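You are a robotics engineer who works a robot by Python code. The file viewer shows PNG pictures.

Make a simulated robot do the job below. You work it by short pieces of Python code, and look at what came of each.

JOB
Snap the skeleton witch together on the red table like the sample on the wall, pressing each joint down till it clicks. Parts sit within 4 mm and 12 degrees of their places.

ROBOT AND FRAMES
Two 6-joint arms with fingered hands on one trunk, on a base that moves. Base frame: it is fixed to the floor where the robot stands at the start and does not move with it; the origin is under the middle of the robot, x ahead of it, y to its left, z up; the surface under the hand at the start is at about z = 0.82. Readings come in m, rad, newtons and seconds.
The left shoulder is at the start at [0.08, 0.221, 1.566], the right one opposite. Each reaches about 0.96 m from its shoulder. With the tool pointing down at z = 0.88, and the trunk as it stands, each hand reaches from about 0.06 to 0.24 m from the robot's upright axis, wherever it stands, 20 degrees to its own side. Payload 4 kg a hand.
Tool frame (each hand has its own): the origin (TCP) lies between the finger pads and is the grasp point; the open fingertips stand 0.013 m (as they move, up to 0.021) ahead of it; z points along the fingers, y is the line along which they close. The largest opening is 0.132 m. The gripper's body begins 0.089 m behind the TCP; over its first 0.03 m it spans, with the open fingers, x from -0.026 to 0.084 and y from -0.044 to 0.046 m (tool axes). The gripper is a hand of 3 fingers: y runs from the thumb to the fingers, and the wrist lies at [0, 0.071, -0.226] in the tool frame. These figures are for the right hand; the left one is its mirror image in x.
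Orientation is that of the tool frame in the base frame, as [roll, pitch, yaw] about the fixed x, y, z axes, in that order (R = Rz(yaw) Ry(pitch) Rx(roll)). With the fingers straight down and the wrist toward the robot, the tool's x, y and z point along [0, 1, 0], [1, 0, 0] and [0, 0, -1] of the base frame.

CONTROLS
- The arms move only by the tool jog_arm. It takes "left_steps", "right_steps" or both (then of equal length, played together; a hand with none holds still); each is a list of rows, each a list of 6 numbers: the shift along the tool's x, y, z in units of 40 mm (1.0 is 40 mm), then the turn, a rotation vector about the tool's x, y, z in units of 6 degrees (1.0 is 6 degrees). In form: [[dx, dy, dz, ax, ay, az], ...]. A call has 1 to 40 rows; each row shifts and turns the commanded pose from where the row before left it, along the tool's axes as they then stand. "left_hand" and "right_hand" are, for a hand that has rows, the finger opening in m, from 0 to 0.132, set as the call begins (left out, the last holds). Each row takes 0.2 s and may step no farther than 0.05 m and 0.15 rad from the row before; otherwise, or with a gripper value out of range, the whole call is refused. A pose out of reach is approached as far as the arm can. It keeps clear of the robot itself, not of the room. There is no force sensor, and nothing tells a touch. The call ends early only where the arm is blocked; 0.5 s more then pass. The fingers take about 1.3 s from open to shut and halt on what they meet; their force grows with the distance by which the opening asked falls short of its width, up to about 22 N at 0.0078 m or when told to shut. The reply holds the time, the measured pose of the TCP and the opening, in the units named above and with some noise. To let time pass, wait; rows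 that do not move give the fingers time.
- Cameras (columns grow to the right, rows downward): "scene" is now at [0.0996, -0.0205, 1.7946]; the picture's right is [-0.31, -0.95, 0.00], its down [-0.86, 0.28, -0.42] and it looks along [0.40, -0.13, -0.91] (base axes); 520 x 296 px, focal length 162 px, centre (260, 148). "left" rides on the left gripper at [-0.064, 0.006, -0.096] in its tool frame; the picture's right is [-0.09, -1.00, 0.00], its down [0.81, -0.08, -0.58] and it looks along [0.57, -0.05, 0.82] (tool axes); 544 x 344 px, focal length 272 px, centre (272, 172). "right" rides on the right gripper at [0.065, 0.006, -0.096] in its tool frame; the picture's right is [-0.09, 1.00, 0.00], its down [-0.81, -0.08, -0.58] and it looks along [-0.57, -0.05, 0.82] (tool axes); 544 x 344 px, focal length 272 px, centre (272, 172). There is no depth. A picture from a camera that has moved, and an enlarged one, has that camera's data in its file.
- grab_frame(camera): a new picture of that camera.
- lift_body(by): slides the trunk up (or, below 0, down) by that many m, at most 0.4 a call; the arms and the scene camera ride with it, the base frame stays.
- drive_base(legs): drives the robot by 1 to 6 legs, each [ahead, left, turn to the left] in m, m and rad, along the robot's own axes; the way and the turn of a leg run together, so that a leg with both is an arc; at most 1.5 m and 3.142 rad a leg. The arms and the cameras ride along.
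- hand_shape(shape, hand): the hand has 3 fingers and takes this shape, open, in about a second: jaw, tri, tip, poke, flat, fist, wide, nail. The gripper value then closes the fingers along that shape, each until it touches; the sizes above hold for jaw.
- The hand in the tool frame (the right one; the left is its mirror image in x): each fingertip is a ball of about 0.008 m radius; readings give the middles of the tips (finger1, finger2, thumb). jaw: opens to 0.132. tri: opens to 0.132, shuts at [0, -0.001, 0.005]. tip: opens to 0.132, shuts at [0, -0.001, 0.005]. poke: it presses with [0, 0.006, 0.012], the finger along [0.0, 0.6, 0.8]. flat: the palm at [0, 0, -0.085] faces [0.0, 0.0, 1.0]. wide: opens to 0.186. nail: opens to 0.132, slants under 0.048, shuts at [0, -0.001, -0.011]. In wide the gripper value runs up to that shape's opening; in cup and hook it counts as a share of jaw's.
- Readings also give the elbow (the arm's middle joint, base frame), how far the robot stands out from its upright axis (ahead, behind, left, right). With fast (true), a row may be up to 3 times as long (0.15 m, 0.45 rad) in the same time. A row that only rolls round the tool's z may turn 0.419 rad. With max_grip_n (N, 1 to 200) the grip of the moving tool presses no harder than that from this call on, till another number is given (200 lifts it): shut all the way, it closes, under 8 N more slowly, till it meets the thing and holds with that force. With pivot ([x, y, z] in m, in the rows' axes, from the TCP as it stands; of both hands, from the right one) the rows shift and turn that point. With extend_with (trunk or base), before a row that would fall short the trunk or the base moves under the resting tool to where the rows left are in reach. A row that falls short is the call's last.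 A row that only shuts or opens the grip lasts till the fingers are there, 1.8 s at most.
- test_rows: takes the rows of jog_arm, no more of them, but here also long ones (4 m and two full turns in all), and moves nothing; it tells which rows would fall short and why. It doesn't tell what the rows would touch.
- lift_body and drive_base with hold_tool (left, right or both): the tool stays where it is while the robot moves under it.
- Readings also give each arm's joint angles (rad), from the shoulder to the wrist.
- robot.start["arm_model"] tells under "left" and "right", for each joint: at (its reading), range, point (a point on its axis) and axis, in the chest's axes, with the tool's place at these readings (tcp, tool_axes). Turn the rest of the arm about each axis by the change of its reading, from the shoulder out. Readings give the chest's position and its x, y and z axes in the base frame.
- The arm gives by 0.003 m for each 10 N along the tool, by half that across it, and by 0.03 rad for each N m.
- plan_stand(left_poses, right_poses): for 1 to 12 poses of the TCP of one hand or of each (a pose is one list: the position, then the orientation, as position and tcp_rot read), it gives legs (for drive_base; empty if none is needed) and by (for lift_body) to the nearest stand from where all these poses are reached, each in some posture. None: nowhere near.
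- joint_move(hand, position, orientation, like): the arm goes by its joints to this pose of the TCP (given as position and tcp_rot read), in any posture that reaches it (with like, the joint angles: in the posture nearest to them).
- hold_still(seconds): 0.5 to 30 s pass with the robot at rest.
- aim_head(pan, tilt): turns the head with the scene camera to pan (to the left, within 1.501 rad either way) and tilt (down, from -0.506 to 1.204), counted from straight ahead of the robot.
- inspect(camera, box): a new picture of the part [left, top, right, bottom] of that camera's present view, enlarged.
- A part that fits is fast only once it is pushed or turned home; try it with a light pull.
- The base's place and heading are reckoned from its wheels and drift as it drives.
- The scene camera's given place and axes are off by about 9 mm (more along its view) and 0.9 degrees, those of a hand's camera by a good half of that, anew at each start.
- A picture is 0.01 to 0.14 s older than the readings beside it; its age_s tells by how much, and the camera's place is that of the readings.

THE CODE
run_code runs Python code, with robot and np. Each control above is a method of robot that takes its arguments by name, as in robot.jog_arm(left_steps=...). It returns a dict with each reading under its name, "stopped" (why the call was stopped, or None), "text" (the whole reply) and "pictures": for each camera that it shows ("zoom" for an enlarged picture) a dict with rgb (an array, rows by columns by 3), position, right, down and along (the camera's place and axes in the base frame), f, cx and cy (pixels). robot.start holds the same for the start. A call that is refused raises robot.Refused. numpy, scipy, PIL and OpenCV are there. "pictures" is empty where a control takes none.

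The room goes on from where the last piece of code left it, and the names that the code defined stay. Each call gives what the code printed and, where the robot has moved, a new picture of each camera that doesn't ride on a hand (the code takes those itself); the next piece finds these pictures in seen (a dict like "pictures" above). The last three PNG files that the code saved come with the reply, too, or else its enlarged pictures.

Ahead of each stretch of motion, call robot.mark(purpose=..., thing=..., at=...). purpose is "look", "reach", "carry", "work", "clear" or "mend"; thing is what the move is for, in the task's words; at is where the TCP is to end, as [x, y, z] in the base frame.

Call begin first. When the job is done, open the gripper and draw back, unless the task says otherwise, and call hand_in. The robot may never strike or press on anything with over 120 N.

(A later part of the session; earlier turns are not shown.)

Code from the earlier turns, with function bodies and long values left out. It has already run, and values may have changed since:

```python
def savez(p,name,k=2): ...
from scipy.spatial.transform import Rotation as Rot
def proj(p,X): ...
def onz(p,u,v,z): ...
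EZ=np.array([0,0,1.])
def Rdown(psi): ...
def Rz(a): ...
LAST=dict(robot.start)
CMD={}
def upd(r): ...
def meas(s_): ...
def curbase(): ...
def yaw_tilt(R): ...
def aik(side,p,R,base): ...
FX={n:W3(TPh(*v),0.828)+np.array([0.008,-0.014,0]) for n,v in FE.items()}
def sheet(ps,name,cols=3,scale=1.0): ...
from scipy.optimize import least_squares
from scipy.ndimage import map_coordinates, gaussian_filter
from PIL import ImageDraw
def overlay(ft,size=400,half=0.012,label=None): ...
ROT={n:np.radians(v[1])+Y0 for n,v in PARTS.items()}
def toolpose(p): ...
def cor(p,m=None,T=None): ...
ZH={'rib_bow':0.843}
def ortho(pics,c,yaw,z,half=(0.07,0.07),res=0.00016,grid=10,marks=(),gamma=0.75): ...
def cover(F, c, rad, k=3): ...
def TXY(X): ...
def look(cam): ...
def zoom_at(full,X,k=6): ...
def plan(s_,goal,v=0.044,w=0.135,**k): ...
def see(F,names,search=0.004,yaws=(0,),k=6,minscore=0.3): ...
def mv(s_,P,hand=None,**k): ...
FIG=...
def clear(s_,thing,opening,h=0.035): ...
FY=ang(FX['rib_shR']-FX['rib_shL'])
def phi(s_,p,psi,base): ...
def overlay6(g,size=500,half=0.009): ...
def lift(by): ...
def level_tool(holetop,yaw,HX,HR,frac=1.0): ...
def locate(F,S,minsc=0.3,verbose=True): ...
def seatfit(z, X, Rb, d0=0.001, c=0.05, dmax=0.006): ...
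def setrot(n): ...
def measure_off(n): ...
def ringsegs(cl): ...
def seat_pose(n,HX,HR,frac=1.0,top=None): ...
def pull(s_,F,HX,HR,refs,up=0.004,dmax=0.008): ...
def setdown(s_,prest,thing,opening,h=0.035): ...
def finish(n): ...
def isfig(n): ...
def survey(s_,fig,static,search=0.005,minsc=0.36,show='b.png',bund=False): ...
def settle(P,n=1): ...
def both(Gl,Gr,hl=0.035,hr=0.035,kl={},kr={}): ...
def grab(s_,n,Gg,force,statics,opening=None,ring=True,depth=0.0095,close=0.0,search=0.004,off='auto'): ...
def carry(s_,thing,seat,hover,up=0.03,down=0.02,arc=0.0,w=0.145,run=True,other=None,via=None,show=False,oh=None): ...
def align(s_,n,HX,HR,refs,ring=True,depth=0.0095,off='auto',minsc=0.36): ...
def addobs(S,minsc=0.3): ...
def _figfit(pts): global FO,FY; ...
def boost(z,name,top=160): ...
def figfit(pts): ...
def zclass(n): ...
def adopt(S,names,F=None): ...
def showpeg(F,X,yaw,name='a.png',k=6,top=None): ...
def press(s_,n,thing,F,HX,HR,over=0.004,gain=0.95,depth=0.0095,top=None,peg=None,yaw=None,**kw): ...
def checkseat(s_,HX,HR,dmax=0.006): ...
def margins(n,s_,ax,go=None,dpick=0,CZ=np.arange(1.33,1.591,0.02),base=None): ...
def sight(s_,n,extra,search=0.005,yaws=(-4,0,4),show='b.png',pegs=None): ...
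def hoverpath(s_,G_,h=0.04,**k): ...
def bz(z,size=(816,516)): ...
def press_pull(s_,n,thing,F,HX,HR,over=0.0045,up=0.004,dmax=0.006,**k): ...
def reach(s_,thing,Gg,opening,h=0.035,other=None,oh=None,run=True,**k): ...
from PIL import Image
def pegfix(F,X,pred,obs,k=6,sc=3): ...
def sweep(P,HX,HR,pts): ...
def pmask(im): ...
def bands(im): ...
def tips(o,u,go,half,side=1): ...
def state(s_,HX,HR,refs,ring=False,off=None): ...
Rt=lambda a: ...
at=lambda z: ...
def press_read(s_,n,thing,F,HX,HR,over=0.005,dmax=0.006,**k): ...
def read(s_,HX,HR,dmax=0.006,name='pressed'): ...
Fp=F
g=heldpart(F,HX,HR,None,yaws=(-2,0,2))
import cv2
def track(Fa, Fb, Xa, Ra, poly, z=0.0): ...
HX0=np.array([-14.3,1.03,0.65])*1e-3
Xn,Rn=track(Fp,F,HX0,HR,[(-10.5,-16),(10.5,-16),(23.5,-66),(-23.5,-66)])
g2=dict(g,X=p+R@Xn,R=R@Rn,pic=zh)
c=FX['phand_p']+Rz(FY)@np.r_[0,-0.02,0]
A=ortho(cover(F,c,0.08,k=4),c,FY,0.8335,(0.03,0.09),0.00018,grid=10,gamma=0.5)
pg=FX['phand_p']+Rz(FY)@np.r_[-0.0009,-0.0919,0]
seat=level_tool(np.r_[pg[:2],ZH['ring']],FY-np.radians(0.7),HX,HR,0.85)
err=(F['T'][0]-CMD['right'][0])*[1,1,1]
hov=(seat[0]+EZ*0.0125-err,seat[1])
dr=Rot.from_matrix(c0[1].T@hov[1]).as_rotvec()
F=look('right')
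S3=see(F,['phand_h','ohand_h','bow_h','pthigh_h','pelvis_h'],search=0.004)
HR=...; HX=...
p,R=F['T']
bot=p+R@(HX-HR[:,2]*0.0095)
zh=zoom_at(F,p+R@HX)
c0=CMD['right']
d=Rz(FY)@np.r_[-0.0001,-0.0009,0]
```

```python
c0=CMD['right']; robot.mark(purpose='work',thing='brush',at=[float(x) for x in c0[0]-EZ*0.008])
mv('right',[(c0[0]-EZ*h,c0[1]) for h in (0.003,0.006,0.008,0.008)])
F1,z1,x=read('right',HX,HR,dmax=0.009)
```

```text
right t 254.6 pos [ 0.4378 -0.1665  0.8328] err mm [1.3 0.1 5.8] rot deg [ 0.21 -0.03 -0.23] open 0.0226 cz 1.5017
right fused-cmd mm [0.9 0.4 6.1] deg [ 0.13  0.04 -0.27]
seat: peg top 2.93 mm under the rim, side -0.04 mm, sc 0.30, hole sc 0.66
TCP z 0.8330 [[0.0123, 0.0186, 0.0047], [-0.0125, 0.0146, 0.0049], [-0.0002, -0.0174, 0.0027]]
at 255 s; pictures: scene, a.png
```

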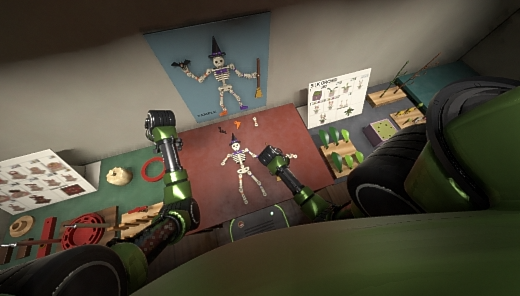

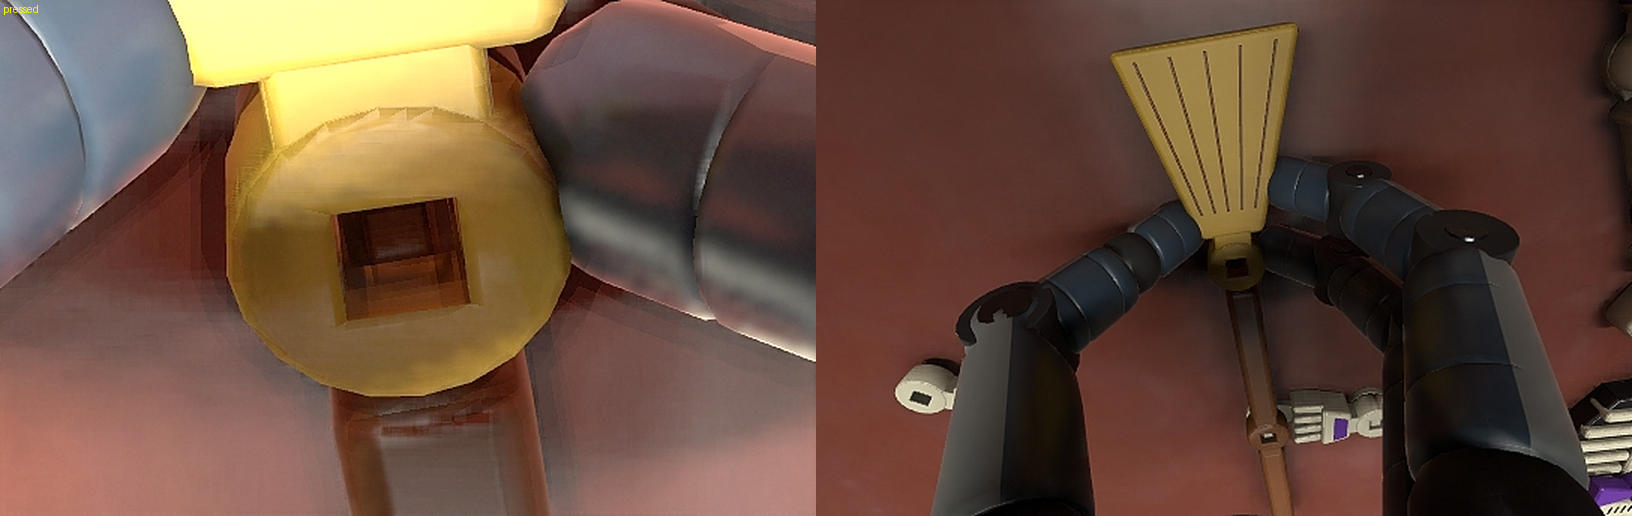

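```python
c0=CMD['right']; mv('right',[(c0[0]+EZ*0.004,c0[1]),(c0[0]+EZ*0.0068,c0[1])]); clear('right','brush',0.038,0.035)
r=upd(robot.hand_shape(shape='poke',hand='right')); print(r['right_fingertips'],r['right_opening'],r['stopped'])
F=look('right'); savez(F,'l.png')
FX['brush_h']=np.r_[FX['broom_p'][:2],ZH['ring']+0.0015]; ROT['brush']=FY
S=see(F,['brush_h','broom_h','phand_h','pfore_h','ohand_h','ohand_p','pshin_h','pthigh_h','pelvis_h','bow_h'],search=0.004); sheet([overlay(f,250) for f in S.values()],'a.png',6)
```

```text
right t 255.4 pos [ 0.4371 -0.1659  0.8354] err mm [0.6 0.7 1.6] rot deg [ 0.29  0.19 -0.29] open 0.0226 cz 1.5032
right t 257.8 pos [ 0.437  -0.1648  0.8714] err mm [0.5 1.8 2.6] rot deg [ 0.25  0.08 -0.18] open 0.0388 cz 1.5033
[[0.0114, 0.0138, -0.02], [-0.0121, 0.0132, -0.021], [0.001, 0.0254, -0.0123]] 0.0 None
right fused-cmd mm [0.2 1.8 1.2] deg [ 0.26  0.19 -0.13]
brush_h sc 0.47 d mm [-0.72 -0.73  0.  ] yaw -0.3
broom_h sc 0.61 d mm [ 1.01 -0.8   0.  ] yaw 0.4
phand_h sc 0.61 d mm [-0.33  0.31  0.  ] yaw 0.7
pfore_h sc 0.14 d mm [ 3.34 -1.14  0.  ] yaw -5.3
ohand_h sc 0.73 d mm [-0.52 -0.13  0.  ] yaw 47.3
ohand_p sc 0.26 d mm [-0.72  0.17  0.  ] yaw 47.0
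pshin_h sc 0.67 d mm [-0.61  1.17  0.  ] yaw 0.9
pthigh_h sc 0.61 d mm [-0.27  1.25  0.  ] yaw 1.3
pelvis_h sc 0.48 d mm [-0.16  1.31  0.  ] yaw 0.6
bow_h sc 0.01 d mm [-4.59  3.22  0.  ] yaw 6.1
at 259 s; pictures: scene, l.png, a.png
```

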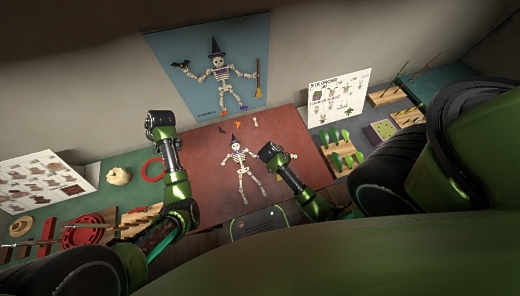

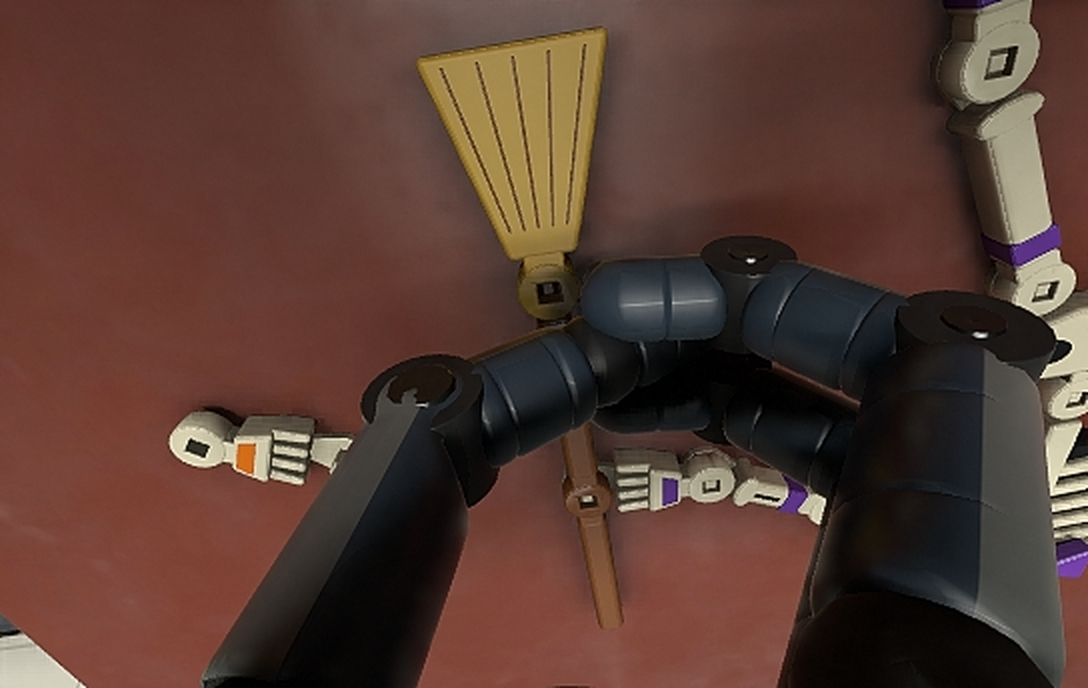

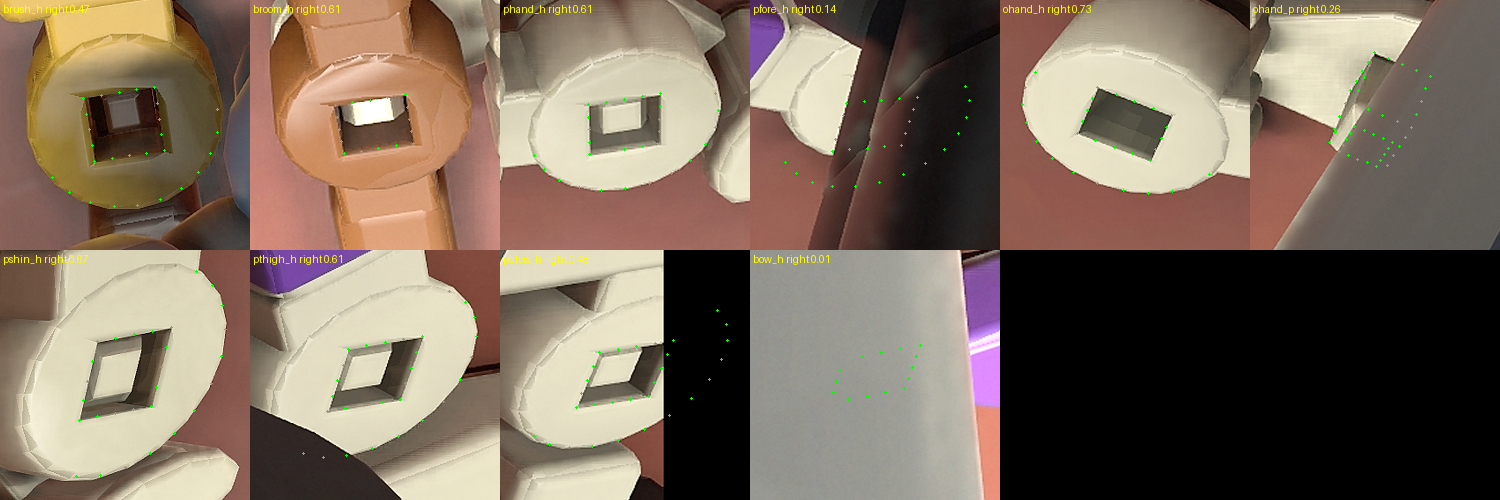

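```python
F=look('right'); print(robot.hold_still.__doc__ if False else LAST['right_fingertips'])
locate(F,{k:S[k] for k in ('phand_h','ohand_h','pshin_h','pthigh_h','pelvis_h')})
p,R=F['T']; PK=np.array([0,0.006,0.012]); z=zoom_at(F,p+R@np.r_[0,0.006,0.0],3); q=cor(z,T=F['T'])
im=Image.fromarray(np.clip(255*(z['rgb']/np.percentile(z['rgb'],97))**0.55,0,255).astype(np.uint8)).resize((1632,1032),Image.BICUBIC); d=ImageDraw.Draw(im)
for X,col in [(PK,(255,255,0))]+[(np.array(t),(0,255,0)) for t in LAST['right_fingertips']]+[(np.r_[0,0.004,0.003],(0,255,255))]:
    u,v=proj(q,p+R@X)*3; rr=q['f']*0.008/((p+R@X-q['position'])@q['along'])*3*(0.1 if X is PK else 1); d.ellipse([u-rr,v-rr,u+rr,v+rr],outline=col,width=2)
im.save('a.png')
def depthof(F,n,X=None,yaw=None):
    X=FX[n] if X is None else X; z=zoom_at(F,X)
    if z is None: print(n,'not in view'); return None,None
    z['name']=n; print(n,end=' '); f,x=seatfit(z,X,Rz(FY if yaw is None else yaw)); return z,x
for n in ('brush_h','broom_h','phand_h'): depthof(F,n,S[n]['X'])
```

```text
right fused-cmd mm [0.2 1.8 1.2] deg [ 0.26  0.19 -0.13]
[[0.0114, 0.0138, -0.02], [-0.0121, 0.0132, -0.021], [0.001, 0.0254, -0.0123]]
locate: corr mm [ 0.93 -0.57 -0.72] mrad [-0.35 -0.29 -0.3 ] res {'phand_h': np.float64(2.8), 'ohand_h': np.float64(0.4), 'pshin_h': np.float64(0.4), 'pthigh_h': np.float64(0.4), 'pelvis_h': np.float64(0.8)} vs cmd [1.18 1.28 0.5 ]
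brush_h seat: peg top 2.57 mm under the rim, side -0.13 mm, sc 0.30, hole sc 0.73
broom_h seat: peg top 2.04 mm under the rim, side -0.01 mm, sc 0.35, hole sc 0.76
phand_h seat: peg top 0.92 mm under the rim, side 0.05 mm, sc 0.37, hole sc 0.77
at 259 s; pictures: a.png
```

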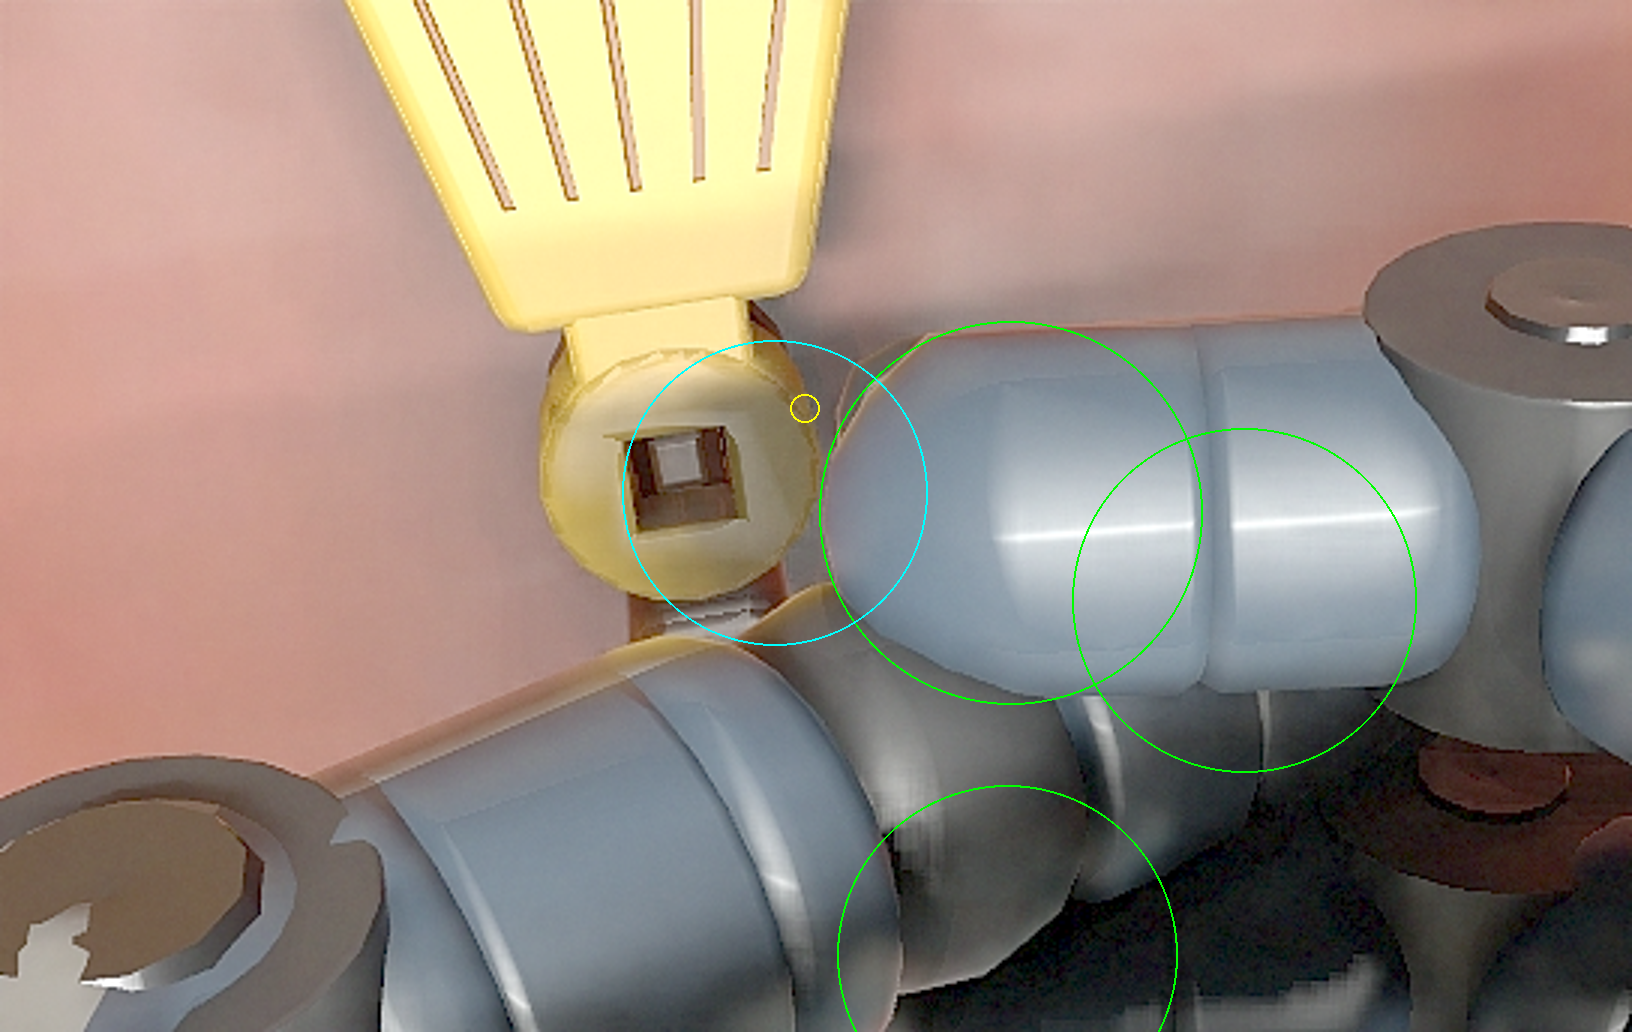

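```python
CMD['right']=F['T']; f=S['brush_h']; Xb=onz(cor(f['pic'],T=F['T']),*f['uv'],ZH['ring']+0.0015)
def pokepose(X,R): return X-R@PK,R
Rk=Rdown(yaw_tilt(CMD['right'][1])[0]); gp=pokepose(Xb,Rk); c0=CMD['right']; hov=(gp[0]+EZ*0.012,Rk); print(np.round((hov[0]-c0[0])*1e3,1),aik('right',*hov,curbase())[1])
robot.mark(purpose='reach',thing='brush joint',at=[float(x) for x in gp[0]])
dr=Rot.from_matrix(c0[1].T@Rk).as_rotvec()
r=mv('right',[(c0[0]+(hov[0]-c0[0])*k,c0[1]@Rot.from_rotvec(dr*k).as_matrix()) for k in (0.3,0.7,1,1)],hand=0.132); print(r['right_fingertips'])
F=look('right'); savez(F,'l.png')
```

```text
[ 11.1 -10.7 -10.3] 0.2207685948753122
right t 260.5 pos [ 0.4479 -0.1773  0.8584] err mm [-0.9 -1.2 -0.5] rot deg [ 0.27 -0.21  0.  ] open 0.0 cz 1.5034
[[0.012, 0.0153, -0.0221], [-0.0117, 0.0141, -0.0229], [0.0001, 0.0276, -0.0156]]
right fused-cmd mm [-0.6 -0.2 -0.3] deg [ 0.36 -0.13 -0.03]
at 261 s; pictures: scene, l.png
```

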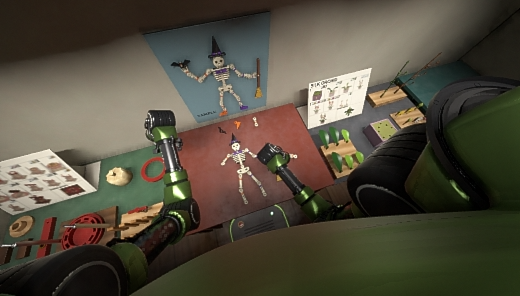

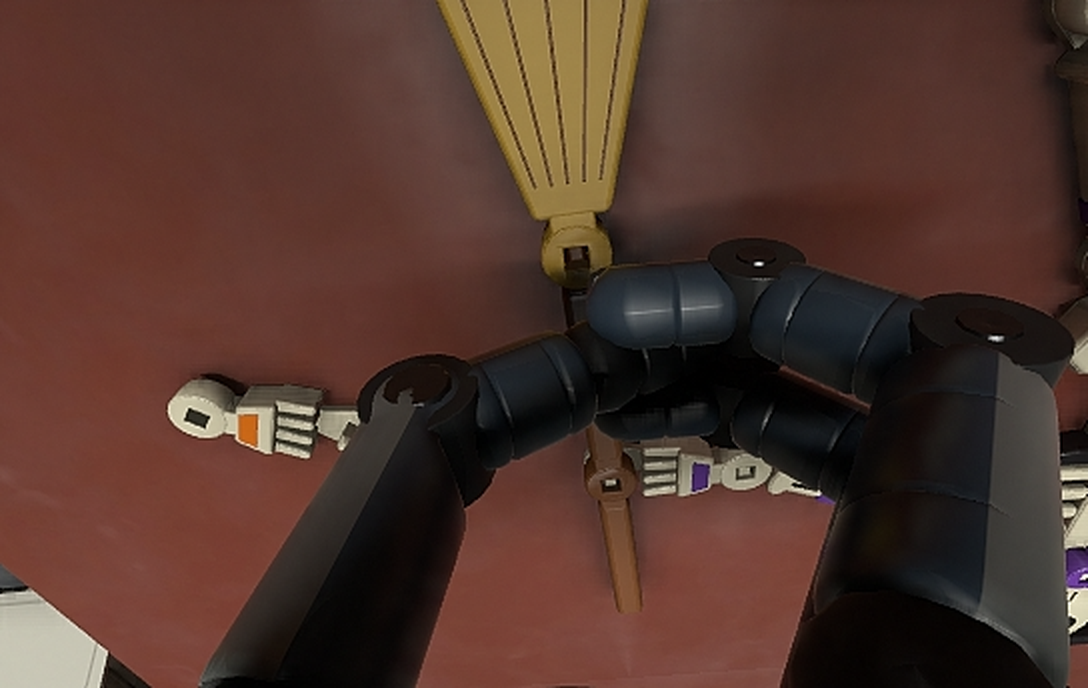

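```python
c0=CMD['right']; robot.mark(purpose='mend',thing='brush joint',at=[float(x) for x in c0[0]+EZ*0.008])
mv('right',[(c0[0]+EZ*0.008,c0[1])])
r=upd(robot.hand_shape(shape='jaw',hand='right')); print(r['right_fingertips'],r['right_opening'])
def thumbpose(X,psi,w,tilt=8,tip=None):
    # the thumb's tip on X, the fingers raised by a tilt about the tool's x
    R=Rdown(psi)@Rot.from_rotvec([-np.radians(tilt),0,0]).as_matrix(); tip=np.array([0,-(w/2+0.008),0.003]) if tip is None else np.array(tip)
    return X+EZ*0.008-R@tip,R
psi=yaw_tilt(c0[1])[0]; gp=thumbpose(Xb,psi,0.024); print('finger higher by',(gp[1]@np.r_[0,0.04,0])[2],aik('right',*gp,curbase())[1])
c0=CMD['right']; hov=(gp[0]+EZ*0.012,gp[1]); dr=Rot.from_matrix(c0[1].T@hov[1]).as_rotvec(); d=hov[0]-c0[0]; print(np.round(d*1e3,1))
robot.mark(purpose='reach',thing='brush joint',at=[float(x) for x in gp[0]])
r=mv('right',[(c0[0]+d*[k,k,kz],c0[1]@Rot.from_rotvec(dr*k).as_matrix()) for k,kz in ((0.15,0),(0.4,0),(0.7,0.2),(0.9,0.6),(1,1),(1,1))],hand=0.024); print(r['right_fingertips'])
F=look('right'); savez(F,'l.png')
```

```text
right t 261.2 pos [ 0.4478 -0.1771  0.8664] err mm [-1.  -1.  -0.5] rot deg [ 0.27 -0.21  0.  ] open 0.0 cz 1.5033
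[[0.012, 0.0711, 0.0072], [-0.0114, 0.0694, 0.0061], [-0.0001, -0.0728, 0.0066]] 0.1317
finger higher by 0.005566924038402618 0.2839385711987359
[ 8.2 24.  -6.2]
right t 263.9 pos [ 0.4564 -0.1519  0.8615] err mm [-0.6  0.1  0.8] rot deg [ 0.02 -0.13 -0.11] open 0.0263 cz 1.5034
[[0.0118, 0.0217, 0.005], [-0.0122, 0.0211, 0.0046], [-0.0002, -0.023, 0.0045]]
right fused-cmd mm [-0.9  0.  -0.2] deg [ 0.07 -0.1  -0.06]
at 264 s; pictures: scene, l.png
```

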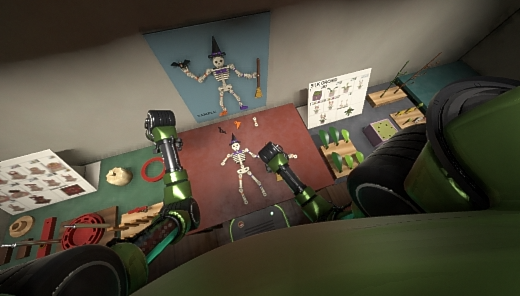

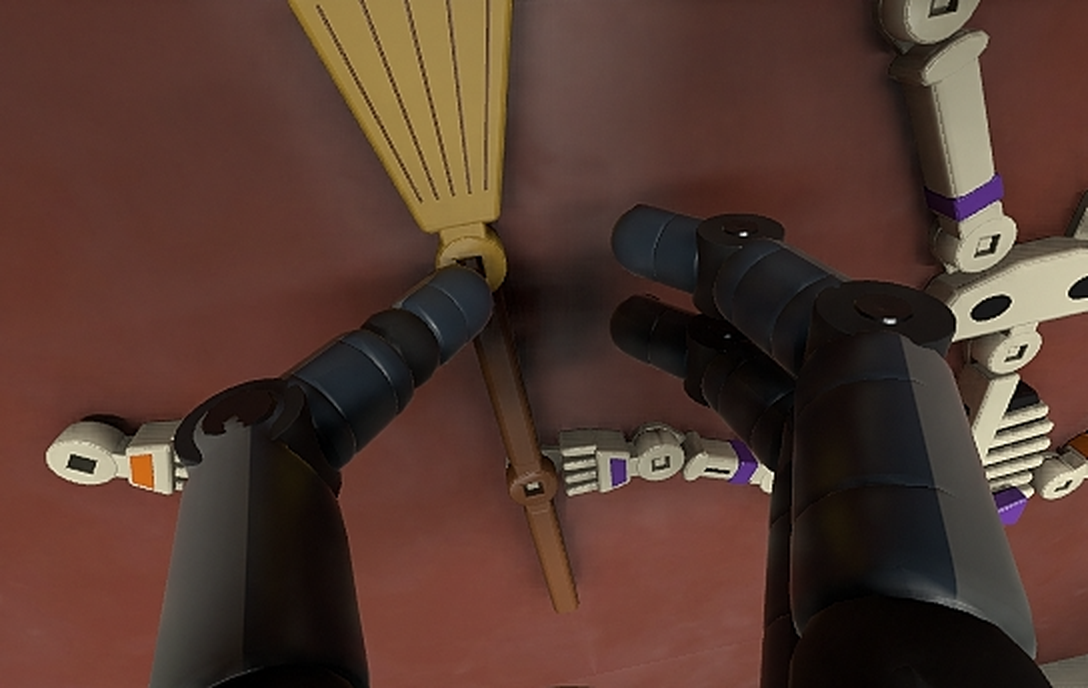

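```python
def thumbpress(s_,F,X,thing,over=0.008,h=0.022):
    p,R=F['T']; tip=np.array(LAST[s_+'_fingertips'][2]); tw=p+R@tip; c0=CMD[s_]; d=(X-tw)*[1,1,0]; gap=tw[2]-0.008-X[2]; print('shift',np.round(d*1e3,1),'gap %.1f'%(gap*1e3))
    hs=[gap*0.5,gap-0.001,gap+over*0.35,gap+over*0.7,gap+over,gap+over]
    robot.mark(purpose='work',thing=thing,at=[float(x) for x in c0[0]+d-EZ*(gap+over)])
    r=mv(s_,[(c0[0]+d-EZ*x,c0[1]) for x in hs]); print(r[s_+'_fingertips']); Fp_=look(s_); c=CMD[s_]
    robot.mark(purpose='clear',thing=thing,at=[float(x) for x in c[0]+EZ*(over+h)])
    mv(s_,[(c[0]+EZ*x,c[1]) for x in (over,over+h*0.6,over+h,over+h)]); return Fp_
S=see(F,['phand_h','ohand_h','pthigh_h','pelvis_h','pfore_h'],search=0.004); locate(F,S,0.4)
LAST['right_fingertips'][2]=[0,-0.0215,0.004]
Fp_=thumbpress('right',F,Xb,'brush joint')
F=look('right'); z,x=depthof(F,'brush_h',Xb-EZ*0.0015); z2,x2=depthof(F,'broom_h')
sheet([dict(rgb=np.array(Image.fromarray(Fp_['rgb']).resize((816,516),Image.LANCZOS))),bz(z),bz(z2)],'a.png',2)
```

```text
phand_h sc 0.60 d mm [0.39 0.54 0.  ] yaw 0.3
ohand_h sc 0.70 d mm [0.04 0.51 0.  ] yaw 47.2
pthigh_h sc 0.62 d mm [0.62 1.55 0.  ] yaw 0.5
pelvis_h sc 0.60 d mm [0.81 1.63 0.  ] yaw 0.7
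pfore_h sc 0.12 d mm [1.22 1.31 0.  ] yaw 3.6
locate: corr mm [ 0.14 -0.84 -0.54] mrad [-1.24  0.2  -0.09] res {'phand_h': np.float64(2.9), 'ohand_h': np.float64(0.5), 'pthigh_h': np.float64(0.7), 'pelvis_h': np.float64(0.5)} vs cmd [-0.72 -0.82 -0.74]
shift [ 1.2  2.1 -0. ] gap 10.0
right t 265.7 pos [ 0.4574 -0.1522  0.8484] err mm [-0.7 -2.2  5.8] rot deg [-0.82  0.1  -0.06] open 0.0248 cz 1.5025
[[0.0125, 0.0202, 0.0054], [-0.0119, 0.0195, 0.006], [-0.0003, -0.0191, 0.0036]]
right fused-cmd mm [-0.9 -3.1  6.6] deg [-0.78  0.11 -0.08]
right t 267.0 pos [ 0.4575 -0.1517  0.8727] err mm [-0.6 -1.7  0.1] rot deg [ 0.09 -0.09 -0.11] open 0.0244 cz 1.501
right fused-cmd mm [-1.3 -2.3 -0.2] deg [ 0.04 -0.09 -0.09]
brush_h seat: peg top 0.98 mm under the rim, side 0.05 mm, sc 0.47, hole sc 0.85
broom_h seat: peg top 2.02 mm under the rim, side -0.05 mm, sc 0.35, hole sc 0.68
at 267 s; pictures: scene, a.png
```

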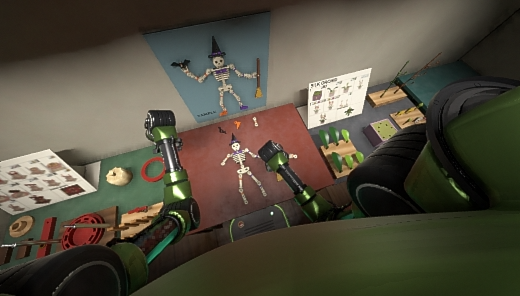

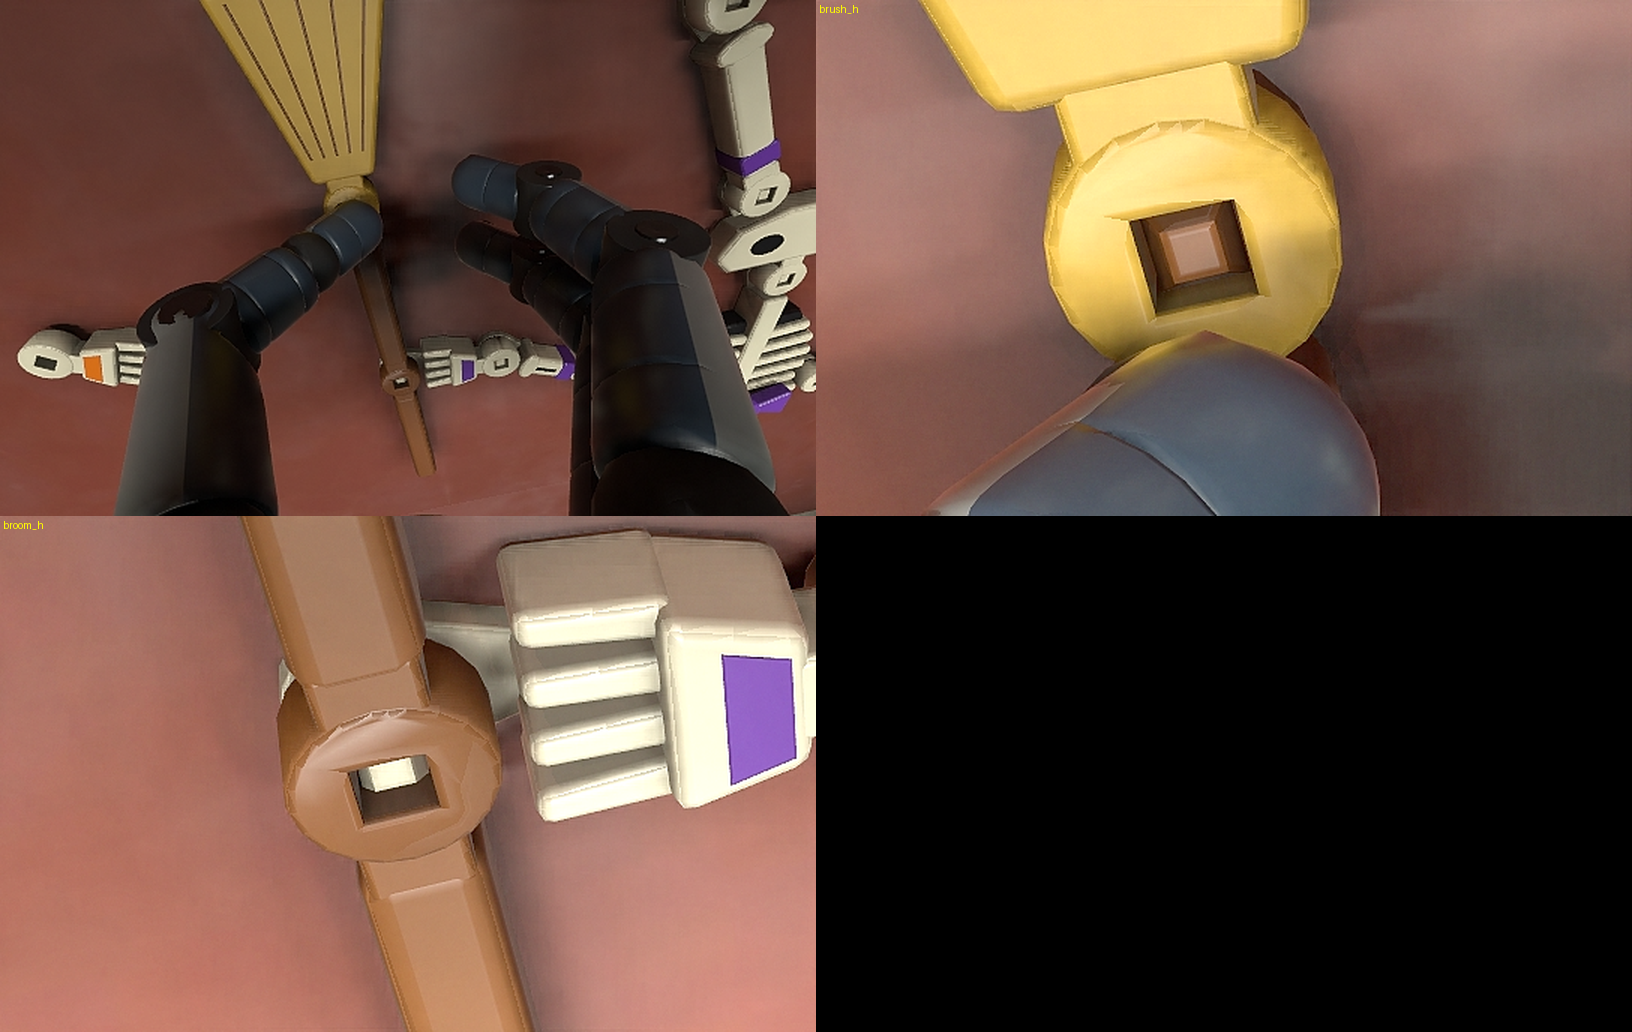

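```python
FIG['brush_h']=FIG['broom_p']; FX['brush_h'][2]=ZH['ring']; finish('brush')
Xo=FX['phand_p'].copy(); Xo[2]=ZH['ring']+0.001; err=F['T'][0]-CMD['right'][0]
gp=thumbpose(Xo,psi,0.024,tilt=10,tip=LAST['right_fingertips'][2]); hov=(gp[0]+EZ*0.012,gp[1]); CMD['right']=F['T']
robot.mark(purpose='reach',thing='broom joint',at=[float(x) for x in gp[0]])
r=mv('right',settle(plan('right',hov,w=0.145,down=0.006)))
F=look('right'); S=see(F,['phand_h','pfore_h','pupper_h','bow_h','skull_h','ofore_h','ohand_p'],search=0.004); locate(F,S,0.45)
Fp_=thumbpress('right',F,Xo,'broom joint')
F=look('right'); z,x=depthof(F,'broom_h')
sheet([dict(rgb=np.array(Image.fromarray(Fp_['rgb']).resize((816,516),Image.LANCZOS))),bz(z)],'a.png',2); savez(F,'l.png')
```

```text
figure at [-138.6  649. ] yaw 0.87 {'rib_shL': [0.0, -0.0], 'rib_neck': [0.0, 0.0]}
right rows 4 min margin 0.23 max dq 0.08 zmin 0.862 wall 0.263 qend [-0.21 -0.04  0.    1.63 -0.51 -1.72 -1.35]
right t 268.2 pos [ 0.5483 -0.1731  0.8622] err mm [2.2 0.6 0.2] rot deg [ 0.   -0.    0.06] open 0.0239 cz 1.5011
right fused-cmd mm [ 2.1 -0.1 -0.1] deg [0.04 0.03 0.04]
phand_h sc 0.07 d mm [-2.8  -3.68  0.  ] yaw 9.2
pfore_h sc 0.05 d mm [ 5.66 -0.72  0.  ] yaw 3.4
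pupper_h sc 0.16 d mm [6.18 0.29 0.  ] yaw -4.0
bow_h sc 0.58 d mm [0.65 1.06 0.  ] yaw 0.6
skull_h sc 0.69 d mm [0.38 0.67 0.  ] yaw 0.2
ofore_h sc 0.60 d mm [ 0.79 -0.3   0.  ] yaw -44.9
ohand_p sc 0.38 d mm [-0.27 -0.54  0.  ] yaw 47.3
locate: corr mm [ 0.63 -0.15 -0.73] mrad [-0.18 -0.1   0.24] res {'bow_h': np.float64(1.2), 'skull_h': np.float64(0.9), 'ofore_h': np.float64(0.3)} vs cmd [ 2.78 -0.21 -0.83]
shift [-2.8  0.2 -0. ] gap 11.2
right t 270.0 pos [ 0.5439 -0.1745  0.8506] err mm [ 0.6 -1.1  7.7] rot deg [-0.76 -0.1  -0.11] open 0.0248 cz 1.5023
[[0.0125, 0.0202, 0.0054], [-0.0119, 0.0195, 0.006], [-0.0003, -0.0196, 0.0029]]
right fused-cmd mm [ 0.5 -1.3  7.3] deg [-0.72 -0.01 -0.15]
right t 271.1 pos [ 0.5434 -0.1715  0.8728] err mm [ 0.1  1.9 -0.1] rot deg [-0.03 -0.11 -0.05] open 0.0241 cz 1.5014
right fused-cmd mm [-0.7  2.3  0.1] deg [-0.05 -0.1  -0.03]
broom_h seat: peg top 0.11 mm under the rim, side -0.60 mm, sc 0.28, hole sc 0.40
at 271 s; pictures: scene, a.png, l.png
```

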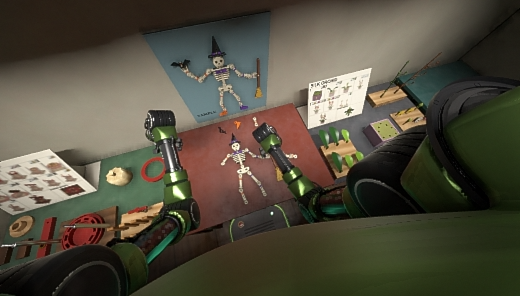

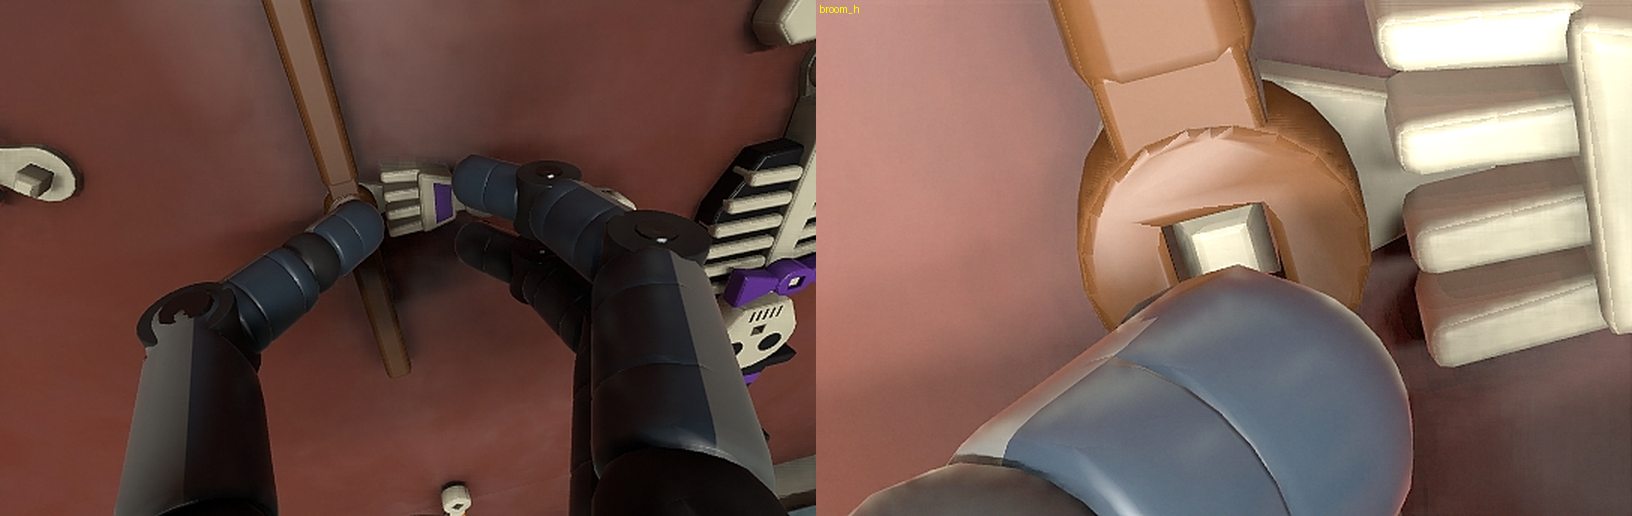

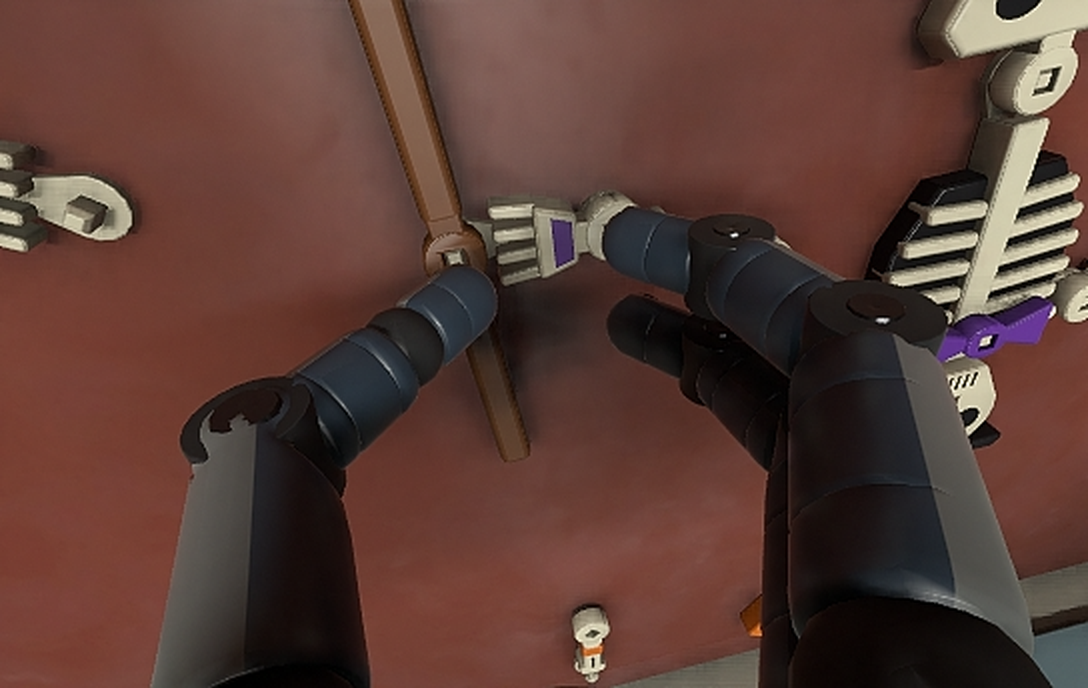

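```python
b=curbase(); Xh=FX['skull_p'].copy(); Xh[2]=0.8362
for dpsi in (0,10,20,30):
    gp=thumbpose(Xh,psi+np.radians(dpsi),0.024,tilt=6); print(dpsi,round(phi('right',gp[0],psi+np.radians(dpsi),b)),[round(aik('right',gp[0]+EZ*dz,gp[1],(*b[:3],cz))[1],2) for cz in (1.385,1.40) for dz in (0.02,-0.008)])
psih=psi+np.radians(20); gp=thumbpose(Xh,psih,0.024,tilt=6); DZ=LAST['chest position'][2]-1.387
PH=settle(plan('right',(gp[0]+EZ*(0.016+DZ),gp[1]),w=0.145)); print(np.round([np.r_[TXY(p),p[2]]*1e3 for p,R in PH]).astype(int).tolist())
robot.mark(purpose='reach',thing='hat joint',at=[float(x) for x in gp[0]])
mv('right',PH[:2])
F=look('right'); z,x=depthof(F,'broom_h'); z2,x2=depthof(F,'phand_h'); sheet([bz(z),bz(z2)],'a.png',2); savez(F,'l.png')
```

```text
0 63 [np.float64(0.03), np.float64(0.1), np.float64(0.07), np.float64(0.14)]
10 73 [np.float64(0.1), np.float64(0.17), np.float64(0.14), np.float64(0.21)]
20 83 [np.float64(0.17), np.float64(0.24), np.float64(0.21), np.float64(0.28)]
30 93 [np.float64(0.25), np.float64(0.32), np.float64(0.29), np.float64(0.35)]
right rows 8 min margin 0.16 max dq 0.10 zmin 0.880 wall 0.125 qend [-0.51  0.51  0.    1.21 -0.6  -1.82 -1.48]
[[11, 579, 880], [-11, 598, 892], [-39, 622, 909], [-68, 646, 926], [-97, 670, 943], [-126, 694, 960], [-147, 712, 973], [-159, 721, 980], [-159, 721, 980]]
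right t 271.9 pos [ 0.5795 -0.1477  0.8915] err mm [ 0.8  1.3 -0.8] rot deg [-0.03 -0.07  0.04] open 0.0241 cz 1.5012
right fused-cmd mm [ 0.5  1.6 -0.5] deg [-0.05 -0.06  0.03]
broom_h seat: peg top 0.96 mm under the rim, side -0.08 mm, sc 0.50, hole sc 0.72
phand_h seat: peg top 0.01 mm under the rim, side 0.16 mm, sc 0.52, hole sc 0.88
at 272 s; pictures: scene, a.png, l.png
```

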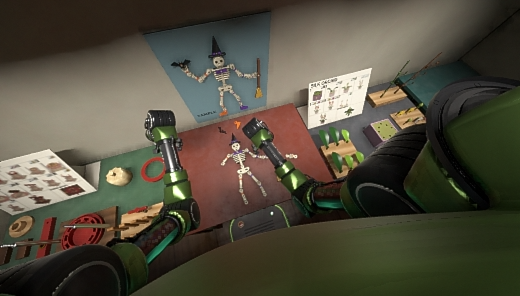

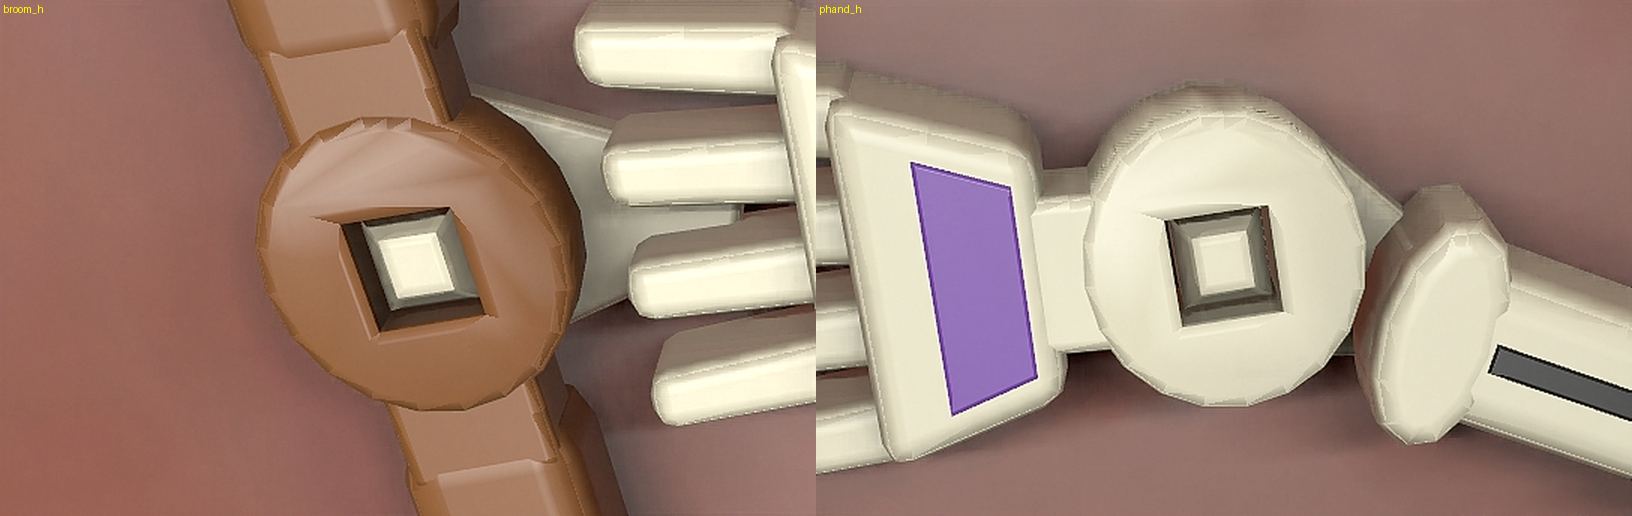

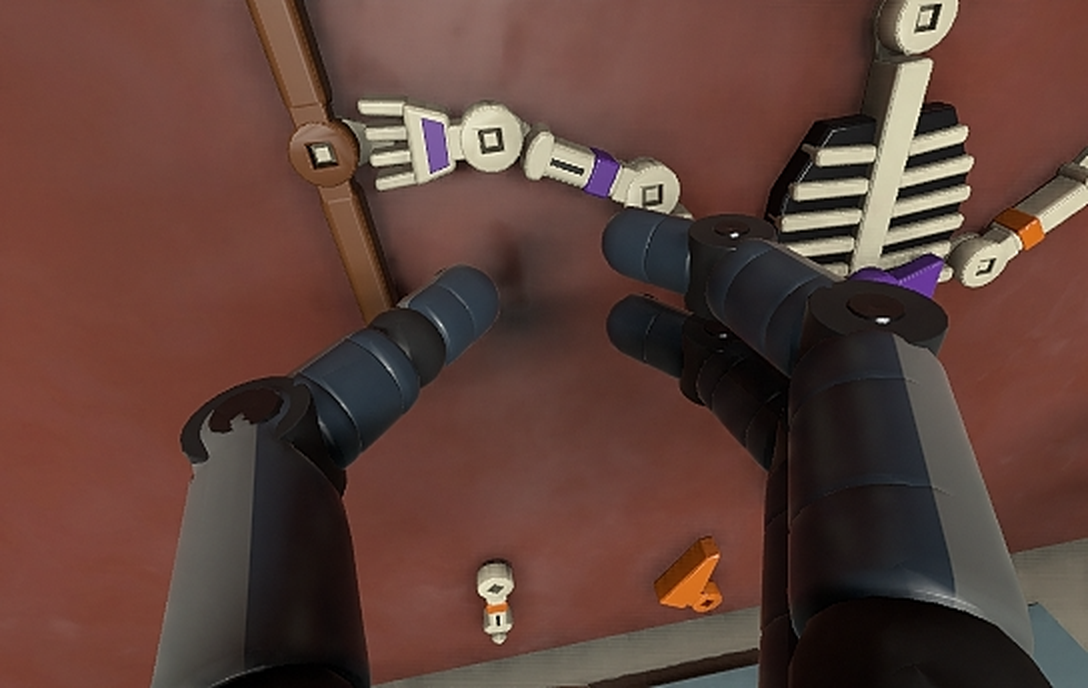

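```python
mv('right',PH[2:])
F=look('right'); z0h,x=depthof(F,'hat_h',Xh)
r=lift(-DZ); print(meas('right')[0],meas('left')[0],r['right_elbow'] if 'right_elbow' in r else '')
F=look('right'); savez(F,'l.png'); S=see(F,['skull_h','ofoot_h','bat_h','ofore_h','ofore_p','bow_h','pupper_h','oupper_h'],search=0.005)
z,x=depthof(F,'hat_h',Xh); sheet([bz(z0h),bz(z)],'a.png',2); sheet([overlay(f,250) for f in S.values()],'b.png',6)
```

```text
right t 274.2 pos [ 0.7379 -0.0388  0.9807] err mm [0.5 0.5 1. ] rot deg [ 0.11 -0.11  0.24] open 0.0241 cz 1.5012
right fused-cmd mm [ 0.6 -0.2 -0.2] deg [ 0.1  -0.05  0.21]
hat_h seat: peg top 5.50 mm under the rim, side -0.12 mm, sc 0.57, hole sc 0.72
cz 1.5012 -> 1.3887 None
[ 0.7374 -0.0376  0.866 ] [0.7889 0.2273 0.8842] [0.3972, -0.0783, 1.0779]
right fused-cmd mm [ 0.4  1.1 -1.3] deg [ 0.15 -0.1   0.27]
skull_h sc 0.77 d mm [-0.14  1.27  0.  ] yaw 0.5
ofoot_h sc 0.00 d mm [7.73 1.07 0.  ] yaw 54.4
bat_h sc 0.60 d mm [-4.    0.78  0.  ] yaw -58.0
hat_h seat: peg top 3.14 mm under the rim, side 0.08 mm, sc 0.44, hole sc 0.63
at 276 s; pictures: scene, l.png, a.png, b.png
```

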